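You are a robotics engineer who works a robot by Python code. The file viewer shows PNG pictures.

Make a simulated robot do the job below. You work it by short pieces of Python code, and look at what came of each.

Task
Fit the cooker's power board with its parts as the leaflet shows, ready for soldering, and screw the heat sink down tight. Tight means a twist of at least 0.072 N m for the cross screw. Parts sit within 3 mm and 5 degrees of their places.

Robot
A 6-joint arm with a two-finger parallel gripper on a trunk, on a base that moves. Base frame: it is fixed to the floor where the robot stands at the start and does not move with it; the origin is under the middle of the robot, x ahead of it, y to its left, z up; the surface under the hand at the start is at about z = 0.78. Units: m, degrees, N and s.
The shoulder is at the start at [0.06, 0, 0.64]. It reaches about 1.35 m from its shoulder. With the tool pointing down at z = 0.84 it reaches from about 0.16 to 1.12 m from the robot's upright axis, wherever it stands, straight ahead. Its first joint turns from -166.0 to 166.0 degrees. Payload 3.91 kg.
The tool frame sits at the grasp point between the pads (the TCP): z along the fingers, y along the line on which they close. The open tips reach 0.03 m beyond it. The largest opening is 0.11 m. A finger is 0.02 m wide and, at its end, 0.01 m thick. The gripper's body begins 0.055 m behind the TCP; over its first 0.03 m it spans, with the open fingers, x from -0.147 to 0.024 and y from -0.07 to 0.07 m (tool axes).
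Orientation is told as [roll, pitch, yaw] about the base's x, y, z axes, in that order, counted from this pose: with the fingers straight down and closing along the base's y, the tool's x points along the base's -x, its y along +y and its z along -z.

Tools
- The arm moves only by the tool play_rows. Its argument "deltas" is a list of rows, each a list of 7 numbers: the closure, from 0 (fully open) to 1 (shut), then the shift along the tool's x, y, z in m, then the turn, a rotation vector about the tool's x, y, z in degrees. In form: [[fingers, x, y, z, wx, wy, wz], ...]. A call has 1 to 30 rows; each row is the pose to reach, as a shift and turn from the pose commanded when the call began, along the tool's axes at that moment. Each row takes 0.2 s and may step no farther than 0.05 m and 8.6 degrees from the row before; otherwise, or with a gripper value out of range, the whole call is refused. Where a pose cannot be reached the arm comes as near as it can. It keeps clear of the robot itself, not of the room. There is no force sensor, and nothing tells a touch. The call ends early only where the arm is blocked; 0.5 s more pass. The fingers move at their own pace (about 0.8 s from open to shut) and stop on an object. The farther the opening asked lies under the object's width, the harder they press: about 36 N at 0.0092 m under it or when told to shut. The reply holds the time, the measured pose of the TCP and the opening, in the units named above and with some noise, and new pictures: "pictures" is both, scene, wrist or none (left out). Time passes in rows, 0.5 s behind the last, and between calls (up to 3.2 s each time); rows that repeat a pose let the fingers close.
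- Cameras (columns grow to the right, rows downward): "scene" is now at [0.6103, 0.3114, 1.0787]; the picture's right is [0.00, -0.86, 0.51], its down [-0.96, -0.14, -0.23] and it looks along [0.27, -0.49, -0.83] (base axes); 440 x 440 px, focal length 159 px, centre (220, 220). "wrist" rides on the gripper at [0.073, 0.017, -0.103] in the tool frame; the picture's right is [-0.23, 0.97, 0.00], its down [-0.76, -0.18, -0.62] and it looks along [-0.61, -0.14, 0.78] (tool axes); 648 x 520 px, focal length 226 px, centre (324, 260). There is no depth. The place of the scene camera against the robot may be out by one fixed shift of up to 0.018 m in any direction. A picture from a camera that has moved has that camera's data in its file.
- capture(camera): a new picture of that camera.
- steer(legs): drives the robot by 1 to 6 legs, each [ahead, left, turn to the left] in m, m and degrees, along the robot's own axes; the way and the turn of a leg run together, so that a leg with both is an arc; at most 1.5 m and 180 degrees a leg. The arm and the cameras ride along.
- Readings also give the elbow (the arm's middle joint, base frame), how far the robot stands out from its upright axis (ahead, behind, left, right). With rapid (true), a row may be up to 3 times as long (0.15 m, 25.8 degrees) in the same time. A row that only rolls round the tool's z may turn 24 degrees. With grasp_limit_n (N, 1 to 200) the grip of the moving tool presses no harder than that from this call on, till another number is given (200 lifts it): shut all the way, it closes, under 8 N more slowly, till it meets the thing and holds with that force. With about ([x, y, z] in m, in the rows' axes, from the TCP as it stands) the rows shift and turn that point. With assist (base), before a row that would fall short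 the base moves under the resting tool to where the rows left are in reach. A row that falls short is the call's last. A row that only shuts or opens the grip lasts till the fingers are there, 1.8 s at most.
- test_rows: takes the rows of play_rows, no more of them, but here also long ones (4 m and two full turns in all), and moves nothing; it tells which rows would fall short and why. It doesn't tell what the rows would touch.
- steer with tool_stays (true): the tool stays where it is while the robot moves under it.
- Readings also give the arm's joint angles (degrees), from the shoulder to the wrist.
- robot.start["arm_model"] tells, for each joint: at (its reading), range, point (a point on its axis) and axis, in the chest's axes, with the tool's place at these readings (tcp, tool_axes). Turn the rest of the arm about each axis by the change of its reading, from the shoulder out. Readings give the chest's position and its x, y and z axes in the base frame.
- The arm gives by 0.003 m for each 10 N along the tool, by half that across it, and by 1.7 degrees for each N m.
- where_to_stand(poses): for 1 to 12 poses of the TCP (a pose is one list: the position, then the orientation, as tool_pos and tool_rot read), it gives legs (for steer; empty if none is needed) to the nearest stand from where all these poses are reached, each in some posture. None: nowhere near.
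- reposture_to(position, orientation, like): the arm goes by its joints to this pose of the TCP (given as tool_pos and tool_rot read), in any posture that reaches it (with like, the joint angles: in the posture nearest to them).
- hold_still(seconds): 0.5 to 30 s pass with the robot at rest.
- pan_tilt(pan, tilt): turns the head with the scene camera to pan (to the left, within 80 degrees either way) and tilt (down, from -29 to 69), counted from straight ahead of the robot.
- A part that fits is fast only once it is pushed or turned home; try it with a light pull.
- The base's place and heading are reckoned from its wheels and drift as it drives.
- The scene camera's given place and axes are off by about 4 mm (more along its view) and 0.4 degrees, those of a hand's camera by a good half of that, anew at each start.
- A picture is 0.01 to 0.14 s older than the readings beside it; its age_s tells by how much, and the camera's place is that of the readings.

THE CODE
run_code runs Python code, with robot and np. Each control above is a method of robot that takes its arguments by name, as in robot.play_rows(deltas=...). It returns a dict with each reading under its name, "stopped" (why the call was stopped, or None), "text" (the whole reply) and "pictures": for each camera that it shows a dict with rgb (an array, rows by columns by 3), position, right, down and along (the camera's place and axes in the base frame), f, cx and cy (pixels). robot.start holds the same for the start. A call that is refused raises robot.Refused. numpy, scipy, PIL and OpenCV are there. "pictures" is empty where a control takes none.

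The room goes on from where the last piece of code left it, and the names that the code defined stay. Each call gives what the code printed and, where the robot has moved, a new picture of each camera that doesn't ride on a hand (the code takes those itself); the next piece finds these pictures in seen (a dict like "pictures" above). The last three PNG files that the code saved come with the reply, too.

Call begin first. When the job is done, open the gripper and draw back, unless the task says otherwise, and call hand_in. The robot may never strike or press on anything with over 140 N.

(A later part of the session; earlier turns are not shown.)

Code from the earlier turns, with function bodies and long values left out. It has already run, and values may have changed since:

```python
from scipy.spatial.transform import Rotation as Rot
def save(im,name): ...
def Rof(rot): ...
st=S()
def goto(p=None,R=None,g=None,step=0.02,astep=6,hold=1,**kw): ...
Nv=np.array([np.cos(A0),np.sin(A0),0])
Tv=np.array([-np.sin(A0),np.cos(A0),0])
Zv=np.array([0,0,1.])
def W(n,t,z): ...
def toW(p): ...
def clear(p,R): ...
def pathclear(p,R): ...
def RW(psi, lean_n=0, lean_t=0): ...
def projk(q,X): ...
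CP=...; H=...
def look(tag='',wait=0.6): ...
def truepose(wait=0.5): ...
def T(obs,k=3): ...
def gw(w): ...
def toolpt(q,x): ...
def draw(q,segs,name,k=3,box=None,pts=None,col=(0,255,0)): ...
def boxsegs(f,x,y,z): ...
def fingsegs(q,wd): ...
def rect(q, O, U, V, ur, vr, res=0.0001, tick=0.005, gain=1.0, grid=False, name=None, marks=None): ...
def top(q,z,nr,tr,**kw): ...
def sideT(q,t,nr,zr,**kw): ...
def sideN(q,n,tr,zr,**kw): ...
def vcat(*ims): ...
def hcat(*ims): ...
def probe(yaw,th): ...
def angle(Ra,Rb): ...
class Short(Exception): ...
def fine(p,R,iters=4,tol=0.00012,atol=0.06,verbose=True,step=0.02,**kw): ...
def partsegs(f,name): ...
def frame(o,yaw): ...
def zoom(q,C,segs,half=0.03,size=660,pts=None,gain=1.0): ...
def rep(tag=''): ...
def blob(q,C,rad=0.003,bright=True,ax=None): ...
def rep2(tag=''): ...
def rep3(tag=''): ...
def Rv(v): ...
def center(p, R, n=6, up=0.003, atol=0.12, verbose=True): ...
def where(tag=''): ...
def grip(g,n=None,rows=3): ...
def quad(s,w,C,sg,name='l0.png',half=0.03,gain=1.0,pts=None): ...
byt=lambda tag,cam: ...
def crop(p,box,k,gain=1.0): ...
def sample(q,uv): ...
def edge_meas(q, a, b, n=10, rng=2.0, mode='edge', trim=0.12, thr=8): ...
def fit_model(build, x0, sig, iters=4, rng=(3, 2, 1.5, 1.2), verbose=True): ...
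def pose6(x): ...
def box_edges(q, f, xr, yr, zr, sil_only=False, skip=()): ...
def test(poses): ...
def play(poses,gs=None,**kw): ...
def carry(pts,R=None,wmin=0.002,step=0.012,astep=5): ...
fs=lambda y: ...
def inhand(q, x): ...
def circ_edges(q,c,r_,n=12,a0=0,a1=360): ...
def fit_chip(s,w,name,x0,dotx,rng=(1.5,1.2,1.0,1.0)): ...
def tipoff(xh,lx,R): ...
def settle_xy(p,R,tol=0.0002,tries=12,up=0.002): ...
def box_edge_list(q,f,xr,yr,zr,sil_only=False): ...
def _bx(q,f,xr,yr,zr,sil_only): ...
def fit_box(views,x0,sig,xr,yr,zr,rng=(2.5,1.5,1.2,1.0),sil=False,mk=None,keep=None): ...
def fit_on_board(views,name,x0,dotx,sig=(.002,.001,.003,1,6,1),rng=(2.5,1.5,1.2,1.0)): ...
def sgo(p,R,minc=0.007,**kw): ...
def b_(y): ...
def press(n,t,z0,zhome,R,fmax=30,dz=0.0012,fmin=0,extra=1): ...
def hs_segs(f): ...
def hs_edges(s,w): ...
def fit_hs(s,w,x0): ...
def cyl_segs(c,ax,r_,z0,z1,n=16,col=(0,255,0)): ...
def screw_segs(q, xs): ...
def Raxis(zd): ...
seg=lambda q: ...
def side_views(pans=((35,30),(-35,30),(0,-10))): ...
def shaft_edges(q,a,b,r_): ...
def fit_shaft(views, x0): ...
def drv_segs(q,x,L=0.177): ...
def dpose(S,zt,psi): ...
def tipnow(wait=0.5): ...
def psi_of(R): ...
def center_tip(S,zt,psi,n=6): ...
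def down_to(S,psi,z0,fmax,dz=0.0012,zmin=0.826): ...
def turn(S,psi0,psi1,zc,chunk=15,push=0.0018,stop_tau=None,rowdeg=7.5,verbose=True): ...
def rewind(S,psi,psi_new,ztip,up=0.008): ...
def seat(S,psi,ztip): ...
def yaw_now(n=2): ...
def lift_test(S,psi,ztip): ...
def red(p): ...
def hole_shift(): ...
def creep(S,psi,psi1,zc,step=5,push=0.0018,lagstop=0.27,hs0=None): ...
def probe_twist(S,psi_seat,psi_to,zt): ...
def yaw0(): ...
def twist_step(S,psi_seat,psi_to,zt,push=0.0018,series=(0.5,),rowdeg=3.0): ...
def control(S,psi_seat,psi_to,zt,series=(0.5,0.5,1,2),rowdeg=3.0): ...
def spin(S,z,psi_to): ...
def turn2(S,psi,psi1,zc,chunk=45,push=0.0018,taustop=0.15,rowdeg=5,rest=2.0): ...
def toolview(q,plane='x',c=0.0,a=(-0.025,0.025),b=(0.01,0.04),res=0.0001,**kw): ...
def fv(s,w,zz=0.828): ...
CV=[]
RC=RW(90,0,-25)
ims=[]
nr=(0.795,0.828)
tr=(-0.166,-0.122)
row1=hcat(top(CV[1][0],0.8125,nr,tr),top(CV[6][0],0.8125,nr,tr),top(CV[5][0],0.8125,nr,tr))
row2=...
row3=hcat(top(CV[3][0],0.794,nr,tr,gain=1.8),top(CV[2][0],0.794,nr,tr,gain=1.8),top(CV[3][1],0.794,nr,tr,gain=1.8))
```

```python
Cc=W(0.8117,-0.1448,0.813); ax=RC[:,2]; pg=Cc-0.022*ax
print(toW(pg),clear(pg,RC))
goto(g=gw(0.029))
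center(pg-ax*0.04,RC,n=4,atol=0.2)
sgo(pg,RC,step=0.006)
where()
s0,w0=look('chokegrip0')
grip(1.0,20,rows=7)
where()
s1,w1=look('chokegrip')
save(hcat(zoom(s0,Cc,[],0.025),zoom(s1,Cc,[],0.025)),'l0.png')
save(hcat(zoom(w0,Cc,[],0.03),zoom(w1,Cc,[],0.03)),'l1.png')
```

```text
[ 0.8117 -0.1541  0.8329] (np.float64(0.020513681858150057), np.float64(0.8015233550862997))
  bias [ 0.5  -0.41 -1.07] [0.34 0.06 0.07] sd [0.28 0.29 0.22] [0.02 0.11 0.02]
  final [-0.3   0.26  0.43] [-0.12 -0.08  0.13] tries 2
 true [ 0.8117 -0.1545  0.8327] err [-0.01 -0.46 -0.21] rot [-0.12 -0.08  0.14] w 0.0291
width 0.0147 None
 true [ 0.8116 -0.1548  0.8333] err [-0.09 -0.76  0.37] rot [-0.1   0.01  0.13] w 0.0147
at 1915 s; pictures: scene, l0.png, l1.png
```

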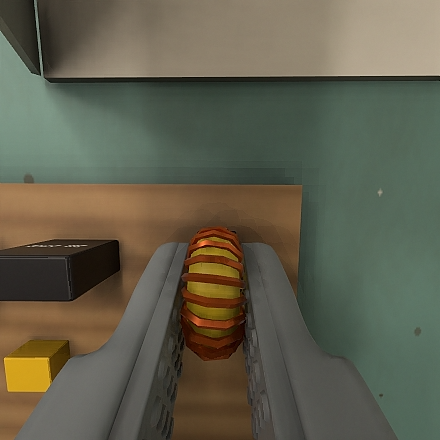

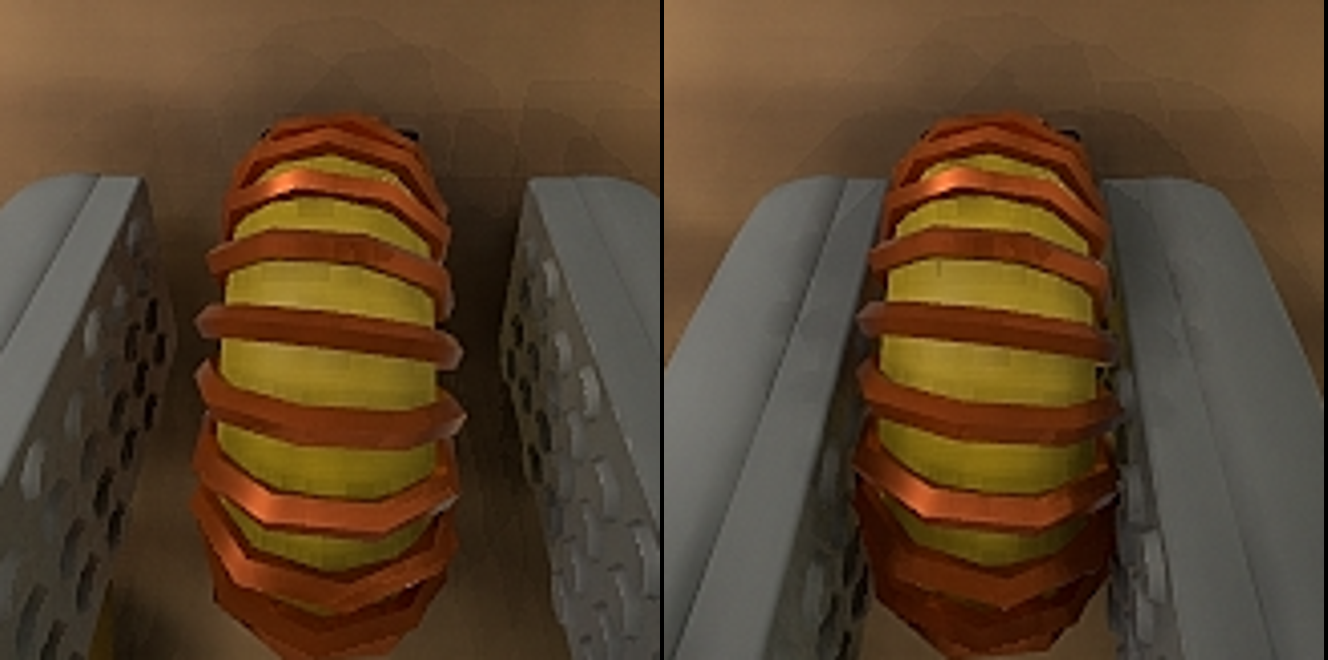

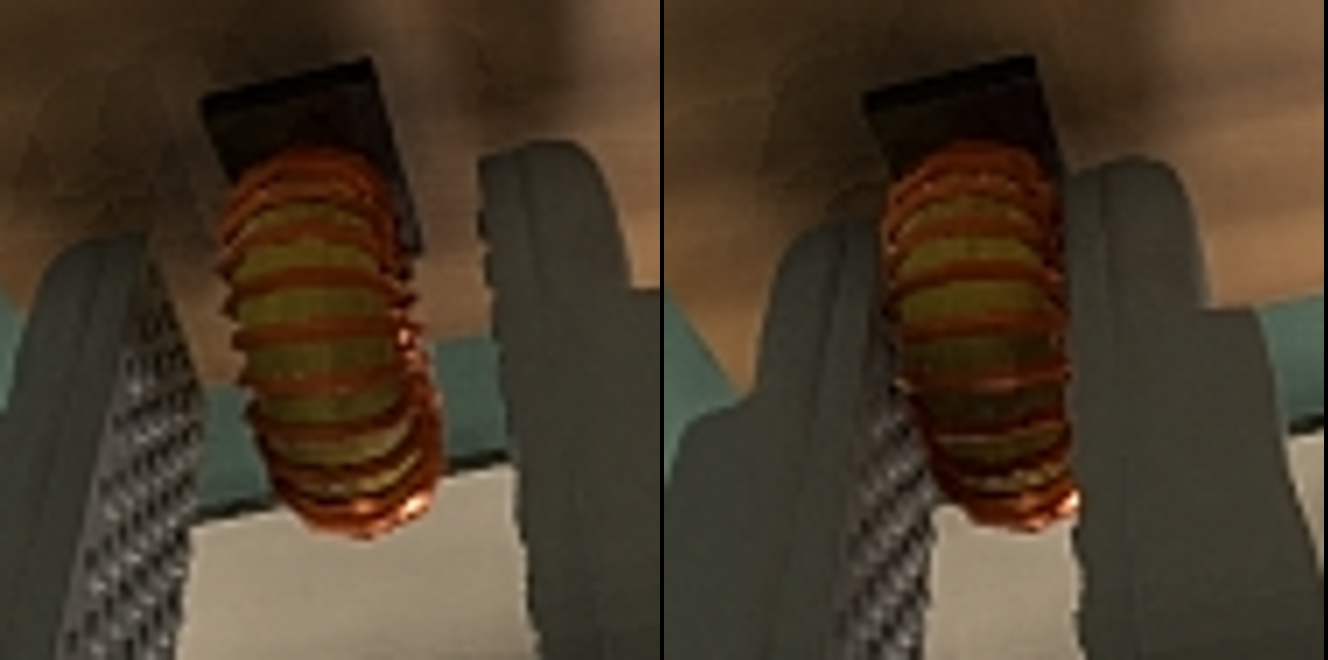

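```python
GP=(s1['tp'].copy(),s1['tR'].copy()); wg=w1; sg1=s1
carry([pg+Zv*0.012],step=0.002,wmin=0.01)
carry([pg+Zv*0.03],step=0.006,wmin=0.01)
s2,w2=look('chokeup')
uv=projk(wg,Cc).astype(int); bx=(uv[0]-45,uv[1]-60,uv[0]+45,uv[1]+45)
save(hcat(crop(wg,bx,7,1.5),crop(w2,bx,7,1.5)),'l0.png')
carry([pg+Zv*0.03+Tv*(-0.04)],step=0.008,wmin=0.01)
s3,w3=look('chokeup')
save(hcat(top(s3,0.794,nr,tr),top(w2,0.794,nr,tr),top(w3,0.794,nr,tr)),'l1.png')
```

```text
at [ 0.813 -0.153  0.845] w 0.0147
 at [ 0.813 -0.154  0.864] w 0.0147
 at [ 0.81  -0.194  0.864] w 0.0147
at 1920 s; pictures: scene, l0.png, l1.png
```

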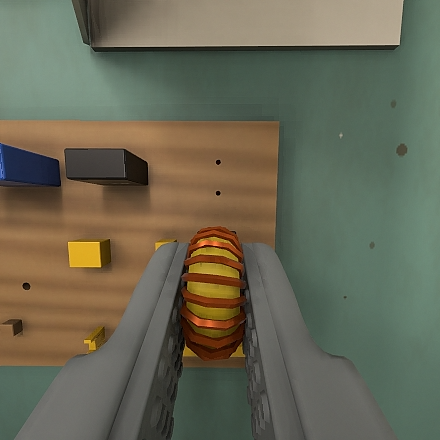

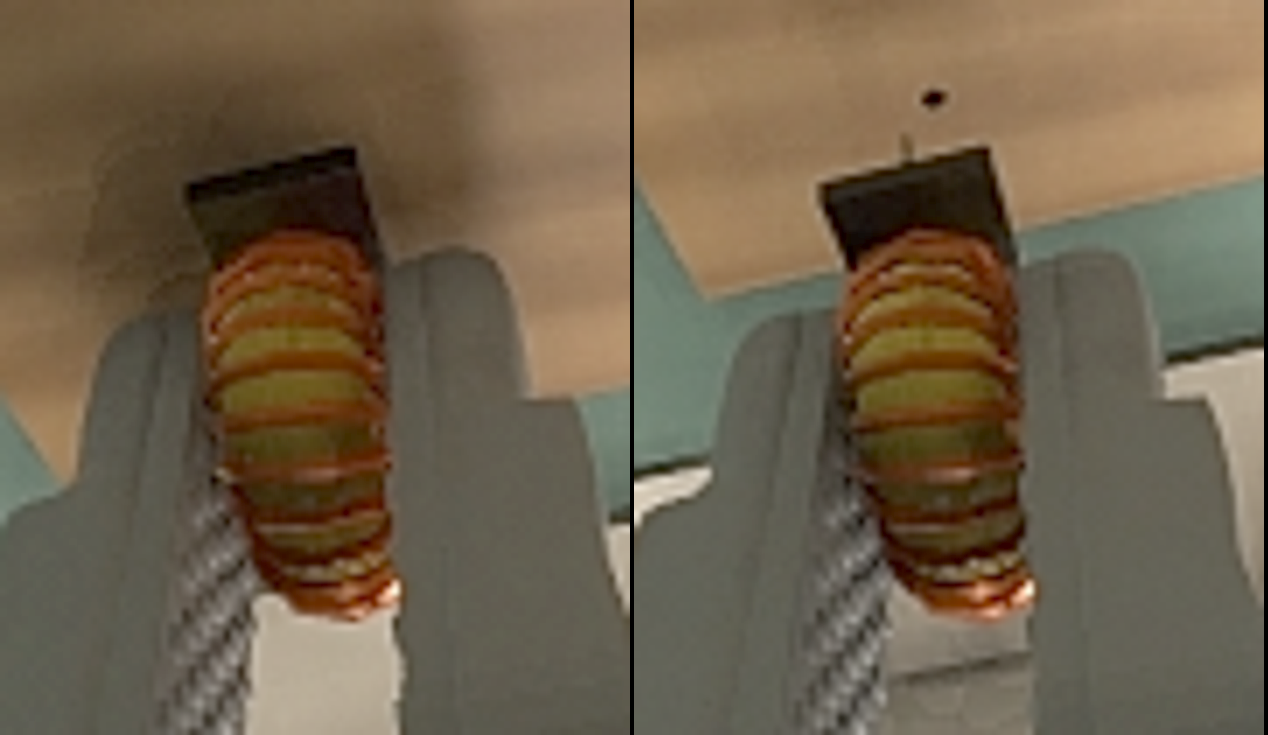

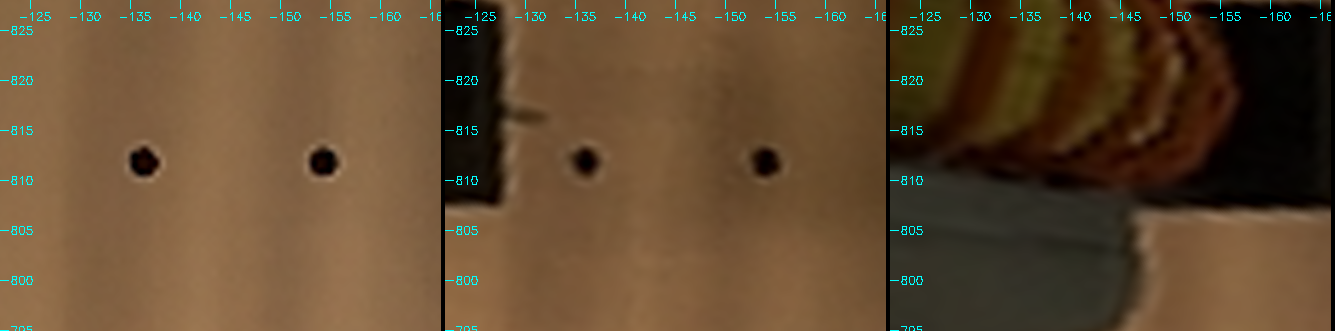

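```python
h1=blob(s3,W(0.8118,-0.1362,0.794),0.0028,bright=False); h2=blob(s3,W(0.8118,-0.1542,0.794),0.0028,bright=False); print(toW(h1),toW(h2))
# part frame: origin at base bottom centre, axes of the work frame as it stood in the tray
def attach(o,Rp,GP):  # part pose in the tool
    return GP[1].T@(o-GP[0]), GP[1].T@Rp
RWk=np.stack([Nv,Tv,Zv],1)
PT=attach(W(0.81175,-0.1451,0.794),RWk,GP)
def partf(q,PT): 
    o=q['tp']+q['tR']@PT[0]; R=q['tR']@PT[1]; return lambda y:o+R@np.asarray(y,float)
def chokesegs(f):
    sg=boxsegs(f,(-0.0075,0.0075),(-0.013,0.013),(0,0.0025))
    for y in (-0.009,0.009): sg.append((f([0,y,0]),f([0,y,-0.007]),(255,0,255)))
    return sg
f=partf(w2,PT); f1=partf(wg,PT)
save(hcat(zoom(w2,f([0,-0.009,0]),chokesegs(f),0.018,gain=1.6),zoom(w2,f([0,-0.009,0]),[],0.018,gain=1.6),zoom(wg,f1([0,-0.009,0]),chokesegs(f1),0.018,gain=1.6)),'l0.png')
```

```text
[ 0.8118 -0.1363  0.794 ] [ 0.8118 -0.1543  0.794 ]
at 1920 s; pictures: l0.png
```

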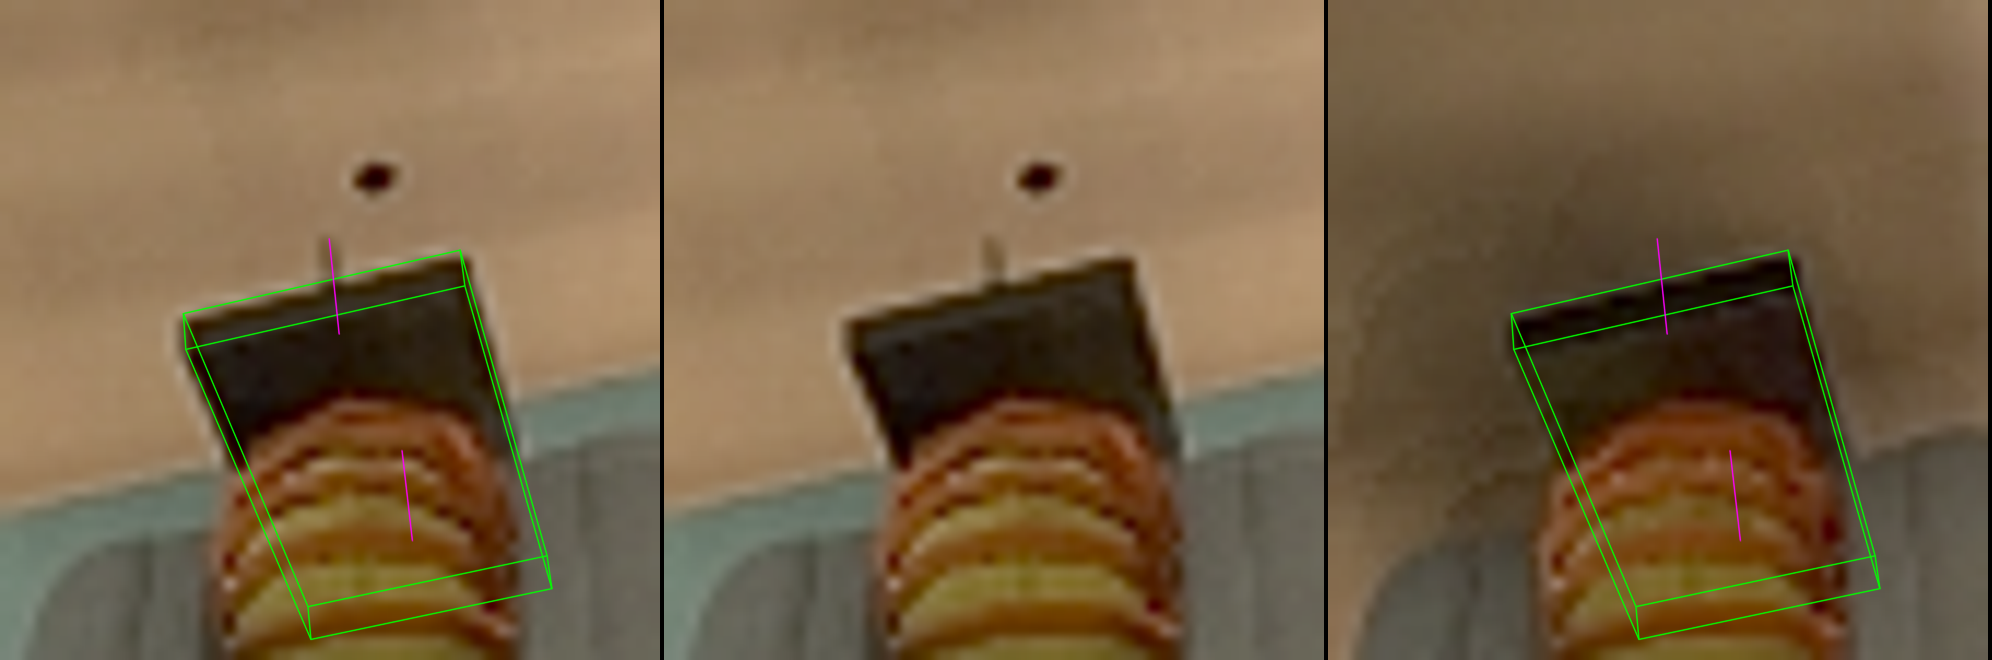

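```python
def toolfor(o,Rp,PT):
    R=Rp@PT[1].T; return o-R@PT[0],R
Rplace=Rv([0,0,-90+0.57])@RWk
oC=(H['cB']+H['cF'])/2; print(toW(oC))
pP,RP=toolfor(oC,Rplace,PT); print(toW(pP),angle(RP,RW(0.57,-25)),clear(pP,RP))
carry([W(0.81,-0.194,0.895),W(0.66,-0.194,0.895),(W(0.60,-0.17,0.895),RP),W(0.585,0.1766,0.895),W(toW(pP)[0],toW(pP)[1],0.895)],wmin=0.01,step=0.012,astep=4)
center(pP+Zv*0.013,RP,n=6,atol=0.15)
s,w=look('chokehover'); f=partf(w,PT)
print('legs',toW(f([0,0.009,-0.007])),toW(f([0,-0.009,-0.007])))
quad(s,w,oC+Zv*0.005,chokesegs(f),half=0.022,gain=1.4,pts=[H['cB'],H['cF']])
```

```text
[0.6643 0.1766 0.8199]
[0.6546 0.1766 0.8592] 0.32732336239753845 (np.float64(0.058743852819879094), np.float64(0.8277944745870872))
 at [ 0.808 -0.194  0.896] w 0.0147
 at [ 0.66  -0.194  0.896] w 0.0147
 at [ 0.6   -0.17   0.895] w 0.0147
 at [0.585 0.174 0.893] w 0.0147
 at [0.655 0.176 0.892] w 0.0147
  bias [ 0.21  0.5  -1.37] [-0.32 -0.02 -0.03] sd [0.35 0.21 0.25] [0.1  0.12 0.03]
  final [-0.32 -0.2   0.07] [-0.02  0.13 -0.05] tries 1
legs [0.6729 0.1764 0.8259] [0.6549 0.1762 0.826 ]
at 1950 s; pictures: scene, l0.png
```

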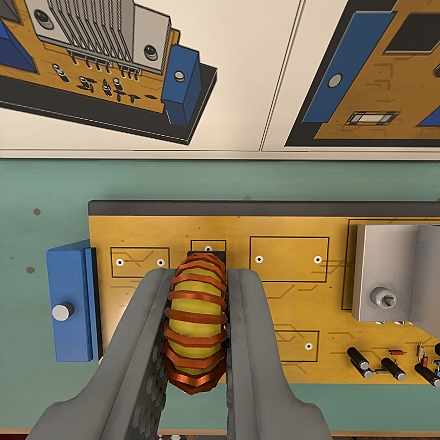

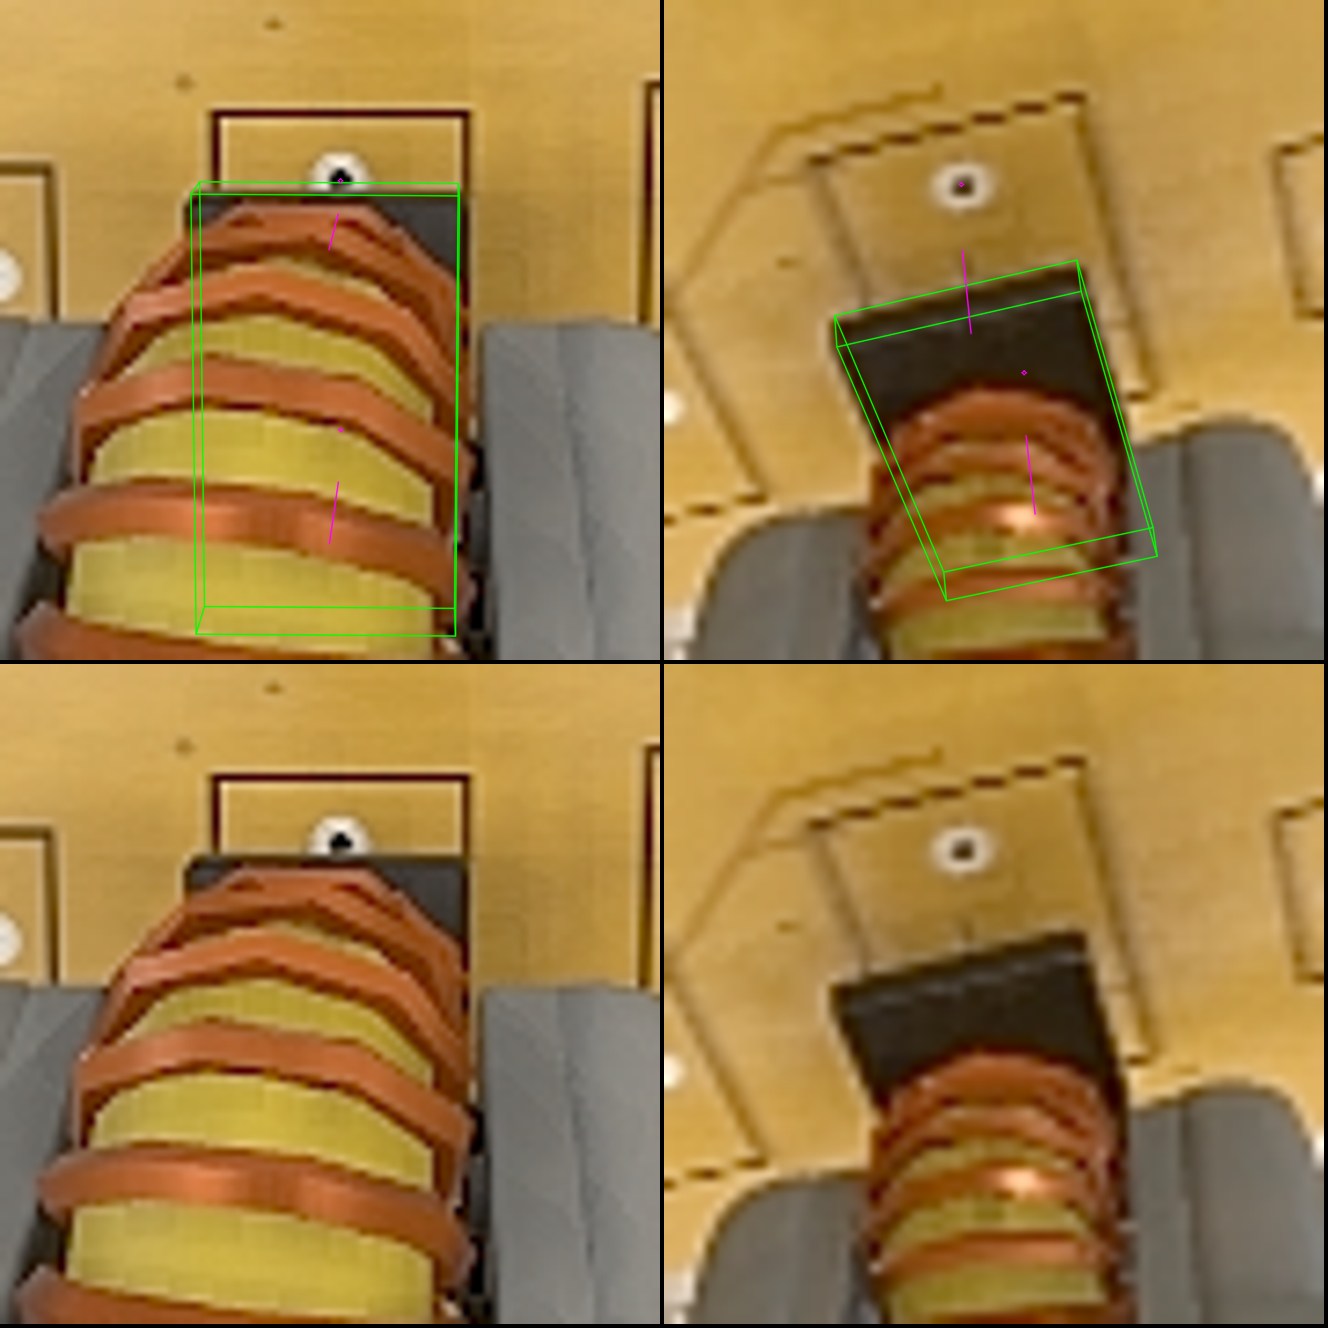

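```python
def insert(pP,RP,PT,h0,h1,dz=0.0012,fmax=12,off=np.zeros(3)):
    h=h0
    while h>h1+1e-6:
        h=max(h-dz,h1); p=pP+Zv*h+off
        play([(p,RP)]*2,tol=(0.03,3)); tp,tR=truepose(0.5); F=(tp[2]-p[2])/0.0003
        o=tp+tR@PT[0]
        print('h %.1f base'%(h*1000),toW(o).round(4),'F %.0f'%F,'rot',toW(Rot.from_matrix(tR@RP.T).as_rotvec(degrees=True)).round(2),'w',st.last['width'])
        if F>fmax: break
    return h
pP=pP+Nv*0.00015
settle_xy(pP+Zv*0.0085,RP,tol=0.0002)
h=insert(pP,RP,PT,0.0085,0.0025,fmax=6)
s,w=look('chokein'); f=partf(w,PT)
quad(s,w,oC+Zv*0.005,chokesegs(f),half=0.022,gain=1.4,pts=[H['cB'],H['cF']])
```

```text
[-0.15 -0.2   0.17]   [ 0.07 -0.17 -0.03]
h 7.3 base [0.6646 0.1767 0.8278] F 2 rot [-0.05  0.12 -0.04] w 0.0147
h 6.1 base [0.6646 0.1767 0.8265] F 2 rot [ 0.1   0.09 -0.02] w 0.0147
h 4.9 base [0.6647 0.1768 0.8257] F 3 rot [-0.1   0.06 -0.05] w 0.0147
h 3.7 base [0.6647 0.1768 0.8251] F 5 rot [-0.19  0.02 -0.05] w 0.0147
h 2.5 base [0.6647 0.1768 0.824 ] F 5 rot [-0.18 -0.02 -0.05] w 0.0147
at 1959 s; pictures: scene, l0.png
```

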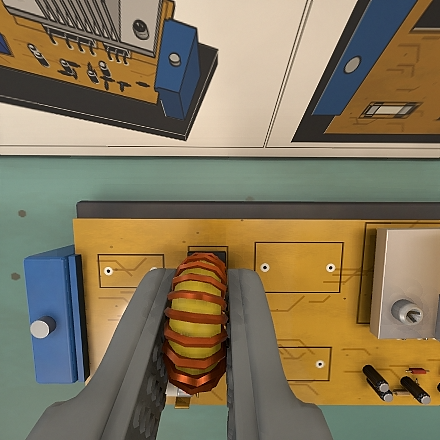

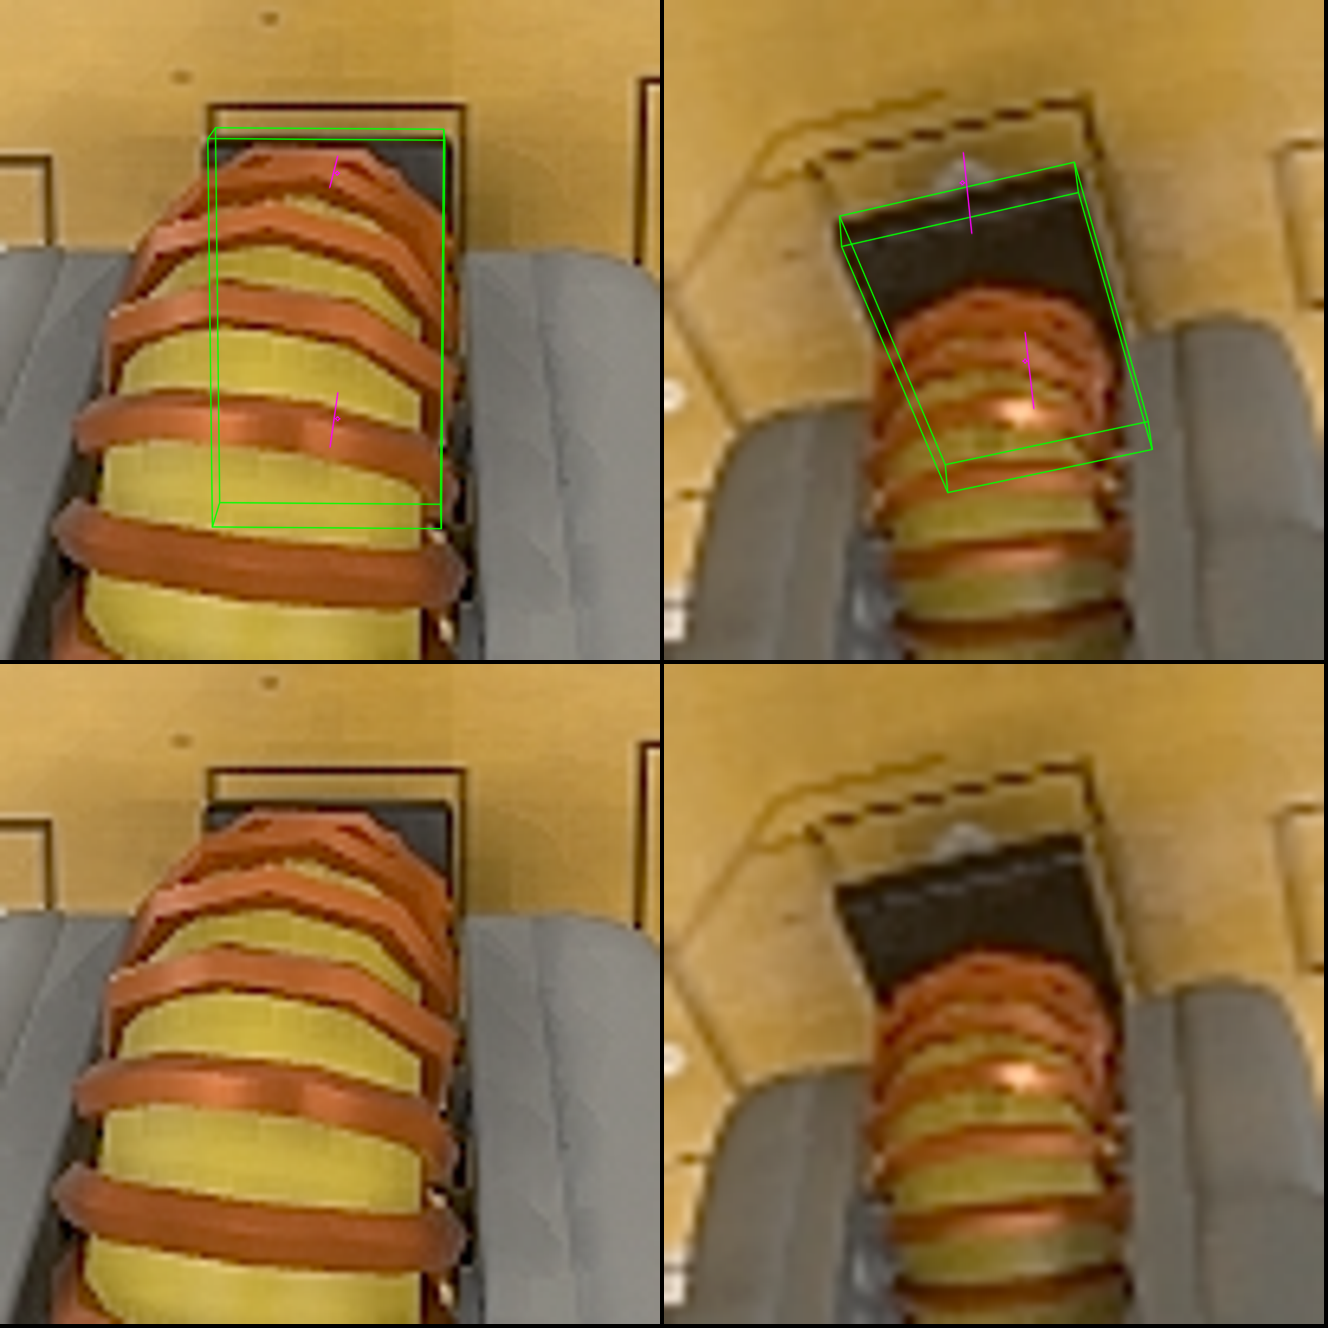

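```python
h=insert(pP,RP,PT,h,-0.0055,fmax=16)
s,w=look('chokein'); f=partf(w,PT)
quad(s,w,oC+Zv*0.005,chokesegs(f),half=0.022,gain=1.4,pts=[H['cB'],H['cF']])
```

```text
h 1.3 base [0.6646 0.1769 0.8235] F 8 rot [-0.17 -0.05 -0.05] w 0.0147
h 0.1 base [0.6645 0.1768 0.8214] F 5 rot [-0.17  0.01 -0.05] w 0.0147
h -1.1 base [0.6644 0.1767 0.8202] F 5 rot [ 0.07  0.01 -0.03] w 0.0147
h -2.3 base [0.6644 0.1767 0.8201] F 8 rot [-0.02 -0.05 -0.05] w 0.0147
h -3.5 base [0.6643 0.1767 0.8201] F 12 rot [-0.03 -0.09 -0.05] w 0.0147
h -4.7 base [0.6643 0.1768 0.82  ] F 16 rot [-0.01 -0.13 -0.05] w 0.0147
h -5.5 base [0.6643 0.1767 0.8201] F 19 rot [ 0.01 -0.17 -0.05] w 0.0147
at 1966 s; pictures: scene, l0.png
```

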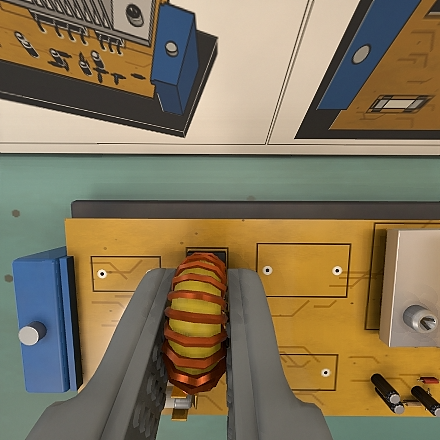

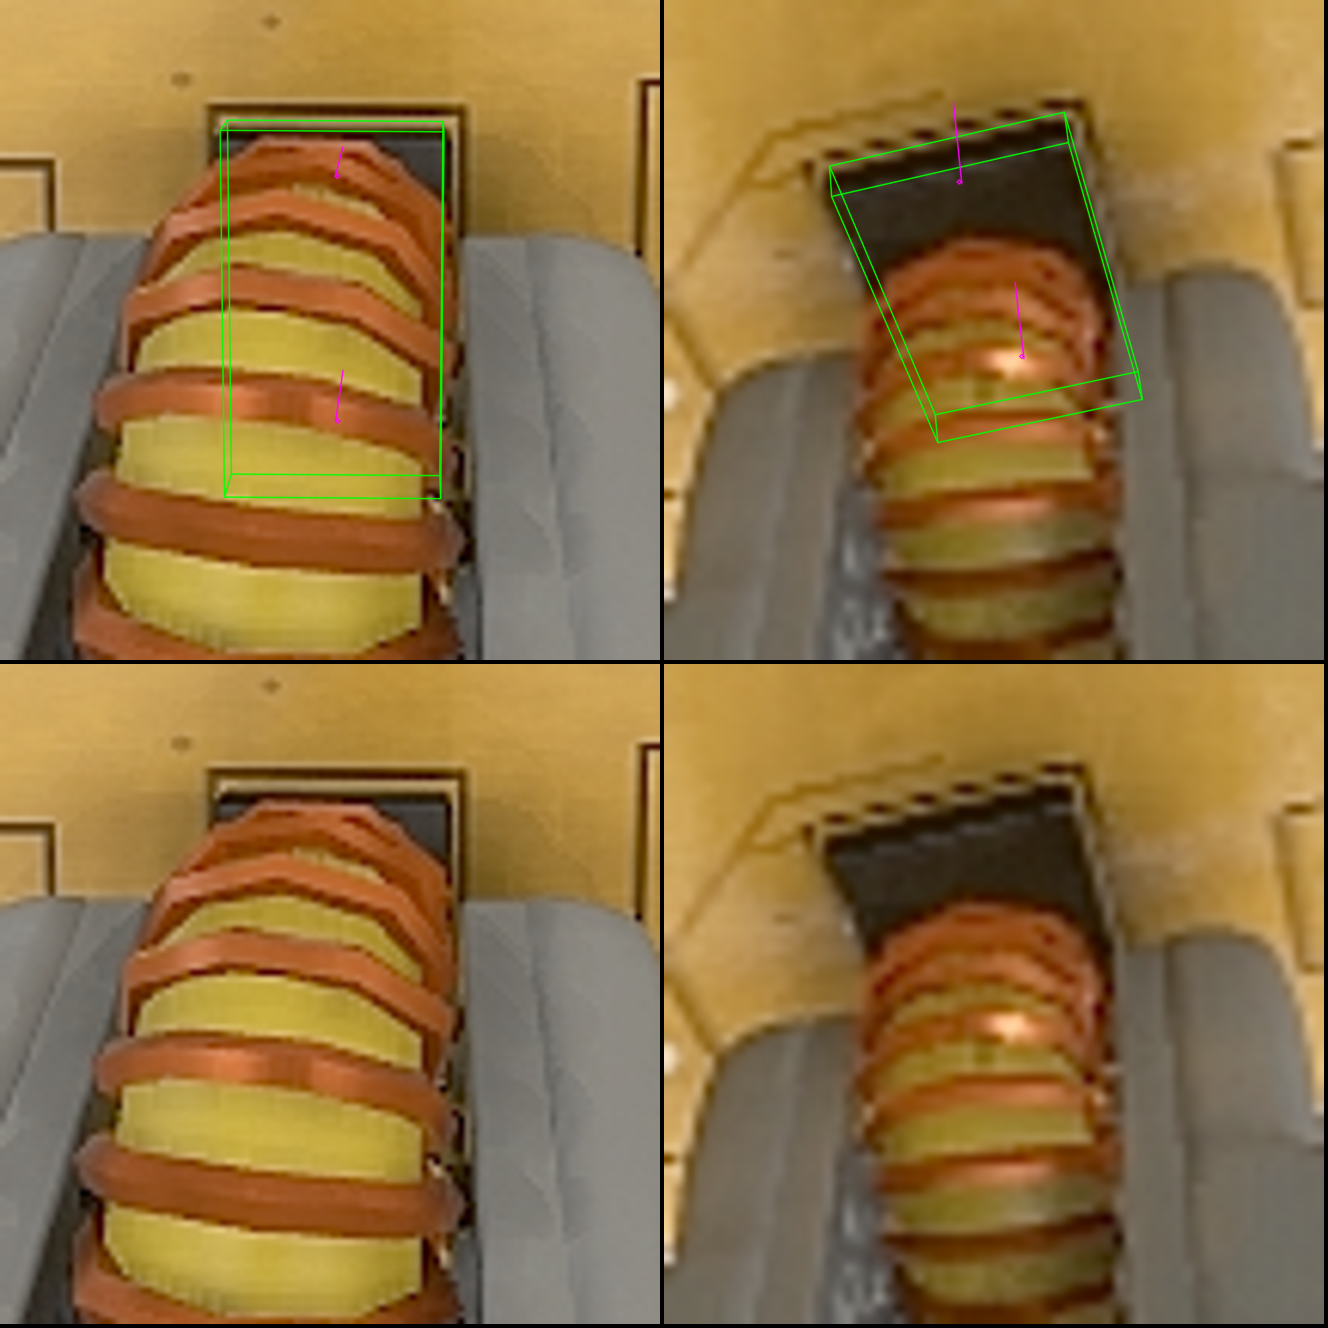

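```python
def pulltest(pP,RP,PT,hs=(-0.002,0.0011,-0.003,-0.0003)):
    for h in hs:
        p=pP+Zv*h; play([(p,RP)]*3,tol=(0.03,3)); tp,tR=truepose(0.5)
        print('h %.1f base'%(h*1000),toW(tp+tR@PT[0]).round(4),'F %.0f'%((tp[2]-p[2])/0.0003))
pulltest(pP,RP,PT)
play([(st.p,st.R)]*4,[gw(0.02),gw(0.026),gw(0.026),gw(0.026)])
sgo(pP-RP[:,2]*0.045,RP,step=0.008)
sgo(W(0.63,0.1766,0.895),RP,g=gw(0.06))
s,w=look('chokedone')
fC=lambda y:oC+Rplace@np.asarray(y,float)
quad(s,w,oC+Zv*0.012,chokesegs(fC),half=0.028,gain=1.2)
```

```text
h -2.0 base [0.6644 0.1768 0.8201] F 7
h 1.1 base [0.6643 0.1768 0.8202] F -3
h -3.0 base [0.6643 0.1768 0.8201] F 10
h -0.3 base [0.6643 0.1768 0.8201] F 2
at 1975 s; pictures: scene, l0.png
```

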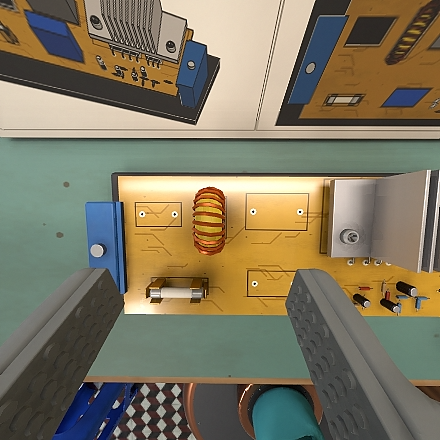

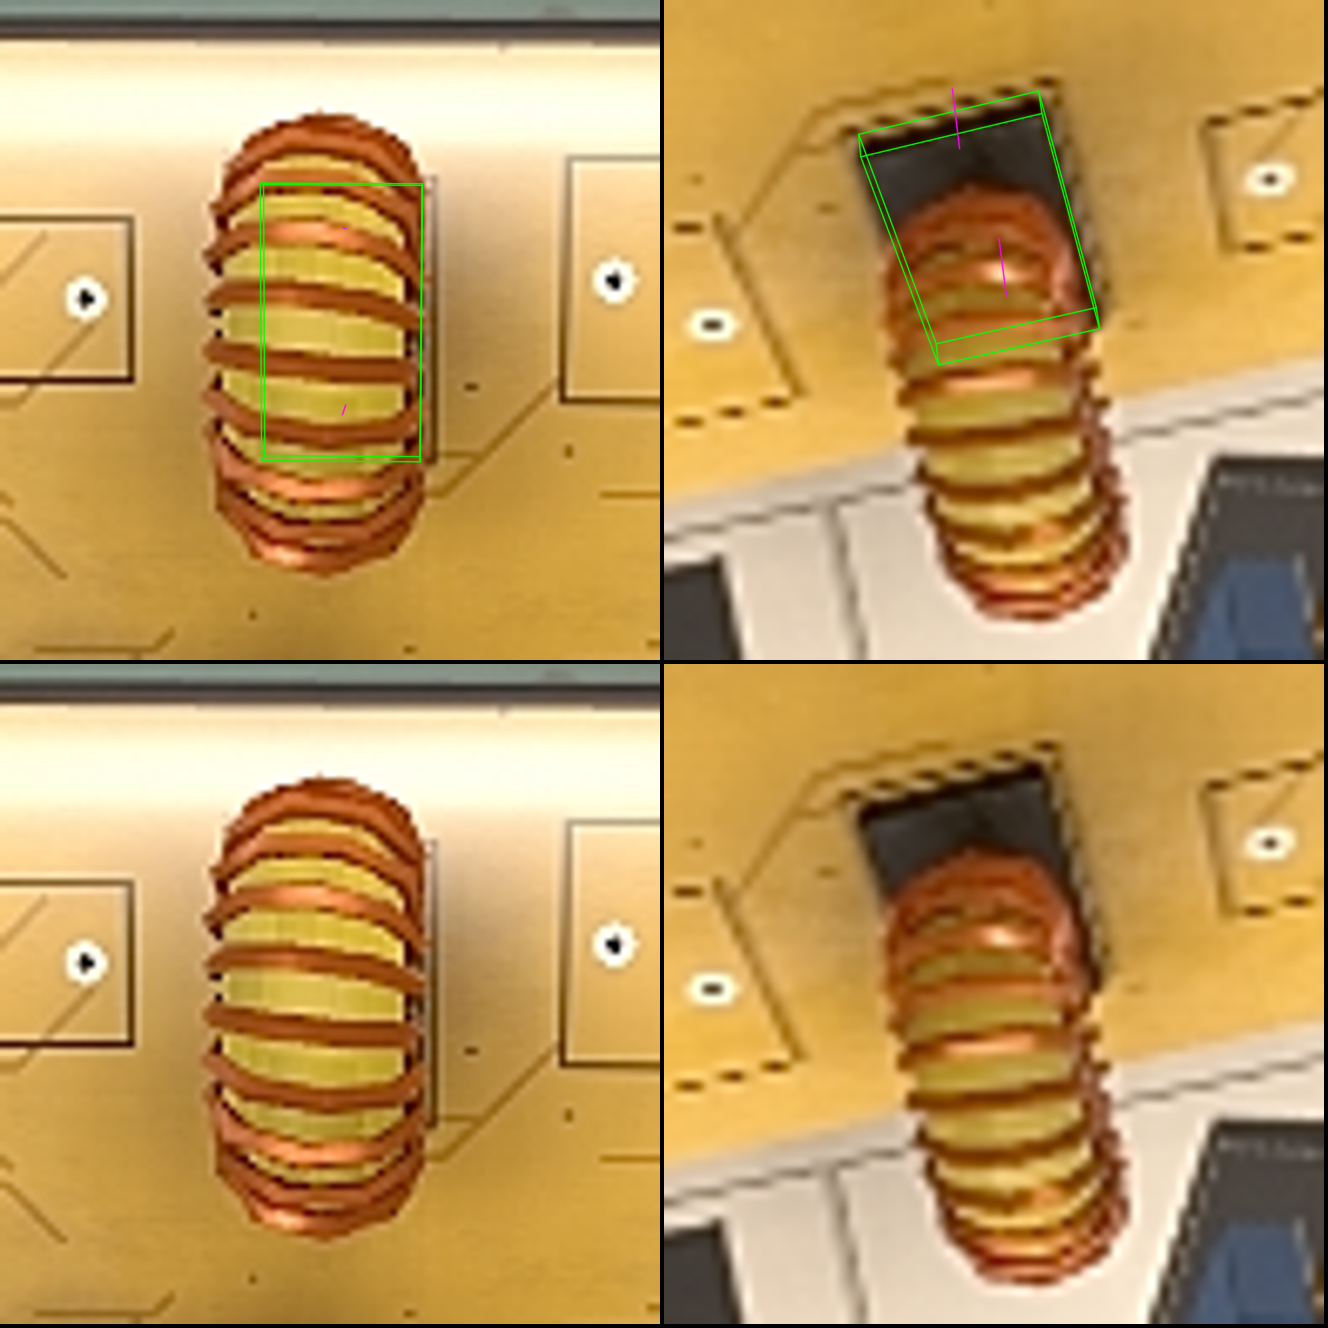

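```python
sgo(W(0.59,0.1766,0.915),RW(0,-10))
sgo(W(0.59,-0.15,0.915),RW(0),step=0.03)
KV=[]
for p_,R_ in [(W(0.59,-0.15,0.885),RW(0)),(W(0.648,-0.15,0.885),RW(0)),(W(0.703,-0.15,0.88),RW(0)),(W(0.757,-0.17,0.875),RW(0))]:
    print(pathclear(p_,R_)); sgo(p_,R_); KV.append(look('caps'))
CAP=dict(black=[0.757,-0.143,0.816,0.0268,0.013],blue=[0.7021,-0.1432,0.8196,0.033,0.015],grey=[0.6418,-0.143,0.8235,0.0373,0.0207])
rows=[]
for k,idx in (('grey',(0,1,2)),('blue',(1,2,3)),('black',(1,2,3))):
    n_,t_,z_,L_,T_=CAP[k]
    mk=[(t_+a*T_/2,n_+b*L_/2) for a in(-1,1) for b in(-1,1)]
    rows.append(hcat(*[top(KV[i][0],z_,(n_-0.024,n_+0.024),(t_-0.018,t_+0.018),marks=mk,gain=1.5) for i in idx]))
save(vcat(*rows),'l0.png')
for k in CAP: print(k,clear(W(CAP[k][0],CAP[k][1],0.83),RW(0)))
```

```text
[0.1135 0.855 ]
[0.0706 0.855 ]
[0.0461 0.85  ]
[0.0432 0.845 ]
black (np.float64(0.015000000000000041), np.float64(0.7999999999999999))
blue (np.float64(0.0365960326410476), np.float64(0.7999999999999999))
grey (np.float64(0.050068431803994805), np.float64(0.7999999999999999))
at 1986 s; pictures: scene, l0.png
```

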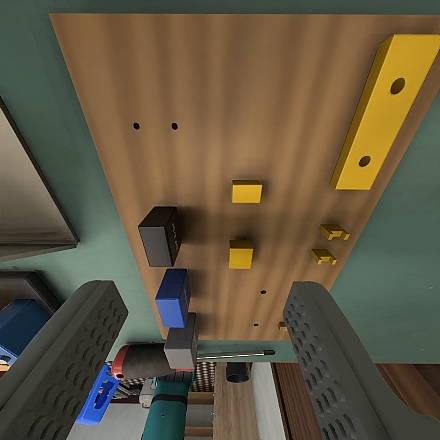

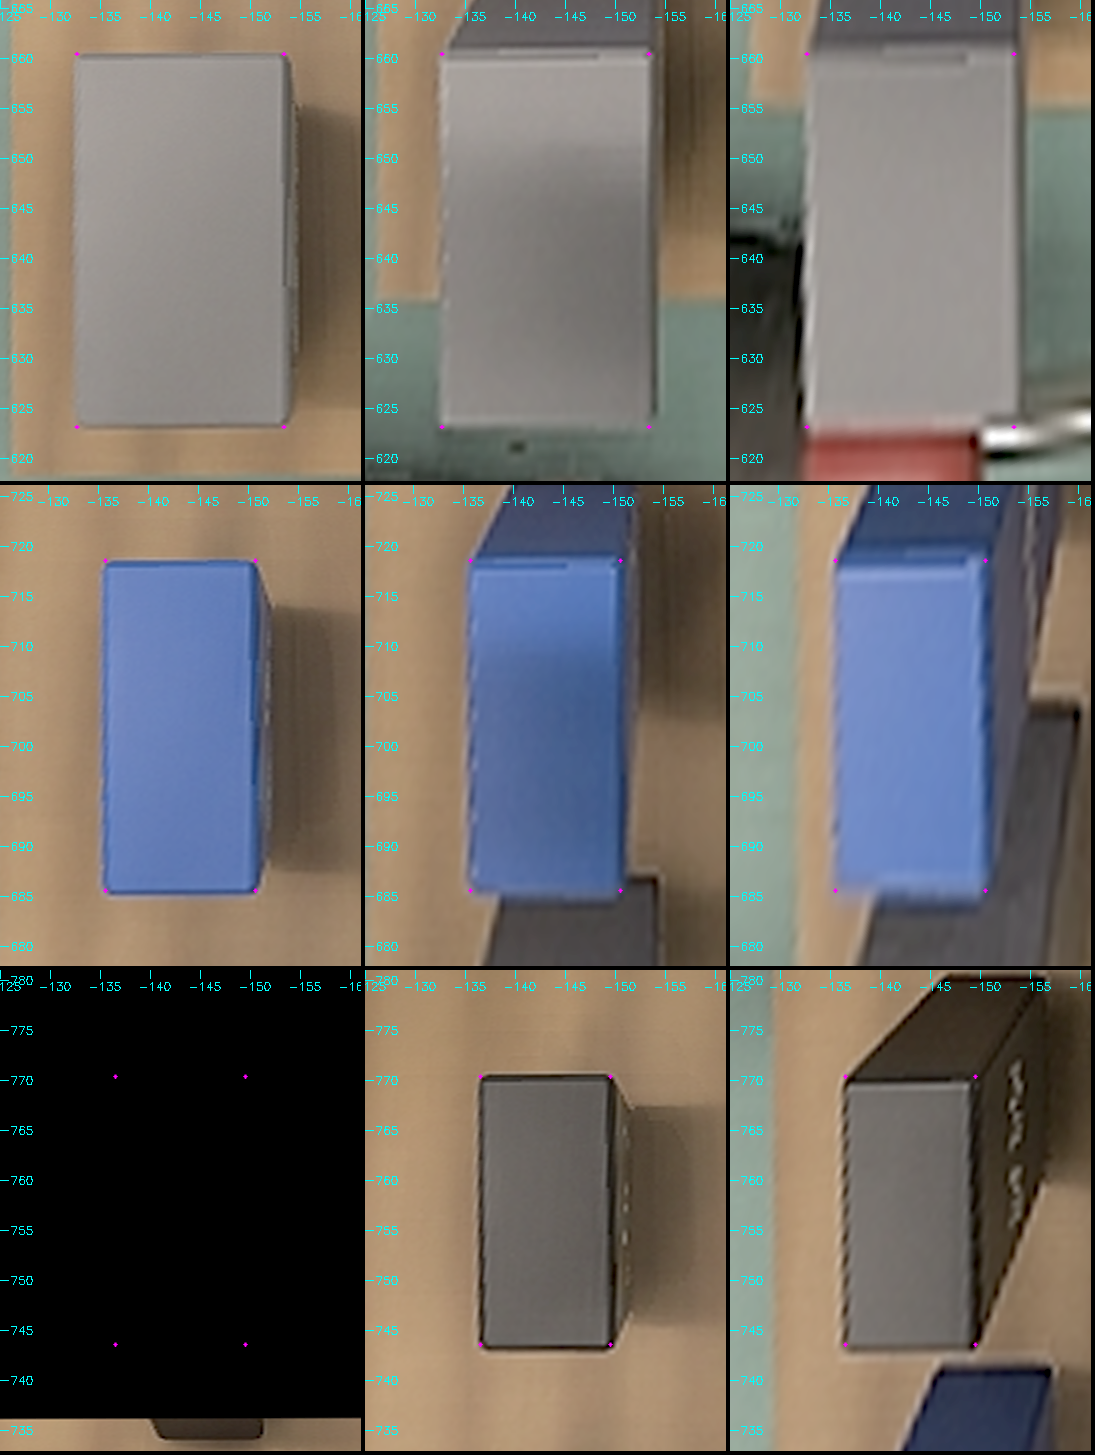

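```python
CAP=dict(black=[0.7569,-0.1431,0.816,0.0272,0.0132],blue=[0.7020,-0.1432,0.8196,0.0332,0.0152],grey=[0.6418,-0.1432,0.8235,0.0372,0.0212])
PITCH=dict(black=0.021,blue=0.026,grey=0.030)
def capsegs(f,k):
    n_,t_,z_,L_,T_=CAP[k]
    sg=boxsegs(f,(-L_/2,L_/2),(-T_/2,T_/2),(0,z_-0.794))
    for x in (-PITCH[k]/2,PITCH[k]/2): sg.append((f([x,0,0]),f([x,0,-0.007]),(255,0,255)))
    return sg
def pickcap(k,zg=0.830):
    n_,t_,z_,L_,T_=CAP[k]; R=RW(0)
    sgo(W(n_,t_,0.875),R,g=gw(T_+0.013))
    center(W(n_,t_,z_+0.037),R,n=4,atol=0.16)
    sgo(W(n_,t_,zg),R,step=0.006)
    where()
    grip(1.0,20,rows=7)
    where()
    s1,w1=look(k+'grip')
    GP=(s1['tp'].copy(),s1['tR'].copy())
    PT=attach(W(n_,t_,0.794),RWk,GP)
    carry([W(n_,t_,zg+0.012)],step=0.002,wmin=0.008)
    carry([W(n_,t_,zg+0.035)],step=0.006,wmin=0.008)
    s2,w2=look(k+'up')
    return PT,(s1,w1),(s2,w2)
k='black'
PT,V1,V2=pickcap(k)
def showcap(V,PT,k,gain=1.6,half=0.022,pts=None):
    f=partf(V[0],PT); C=f([0,0,0.007]); return hcat(*[zoom(q,C,capsegs(f,k),half,gain=gain,pts=pts) for q in V])
save(vcat(showcap(V1,PT,k),showcap(V2,PT,k)),'l0.png')
n_,t_=CAP[k][:2]
save(hcat(*[top(q,0.794,(n_-0.024,n_+0.024),(t_-0.018,t_+0.018),marks=[(t_,n_+a*PITCH[k]/2) for a in (-1,1)]) for q in V2]),'l1.png')
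```

```text
bias [ 0.36  0.02 -0.42] [0.01 0.05 0.02] sd [0.16 0.25 0.14] [0.04 0.07 0.07]
  final [-0.22  0.61  0.43] [-0.07 -0.08  0.  ] tries 2
 true [ 0.7563 -0.1433  0.8301] err [-0.6  -0.2   0.12] rot [-0.07 -0.09 -0.  ] w 0.0263
width 0.013 None
 true [ 0.7566 -0.1429  0.8296] err [-0.32  0.2  -0.41] rot [-0.09  0.09  0.  ] w 0.013
 at [ 0.758 -0.145  0.842] w 0.013
 at [ 0.758 -0.144  0.865] w 0.013
at 2006 s; pictures: scene, l0.png, l1.png
```

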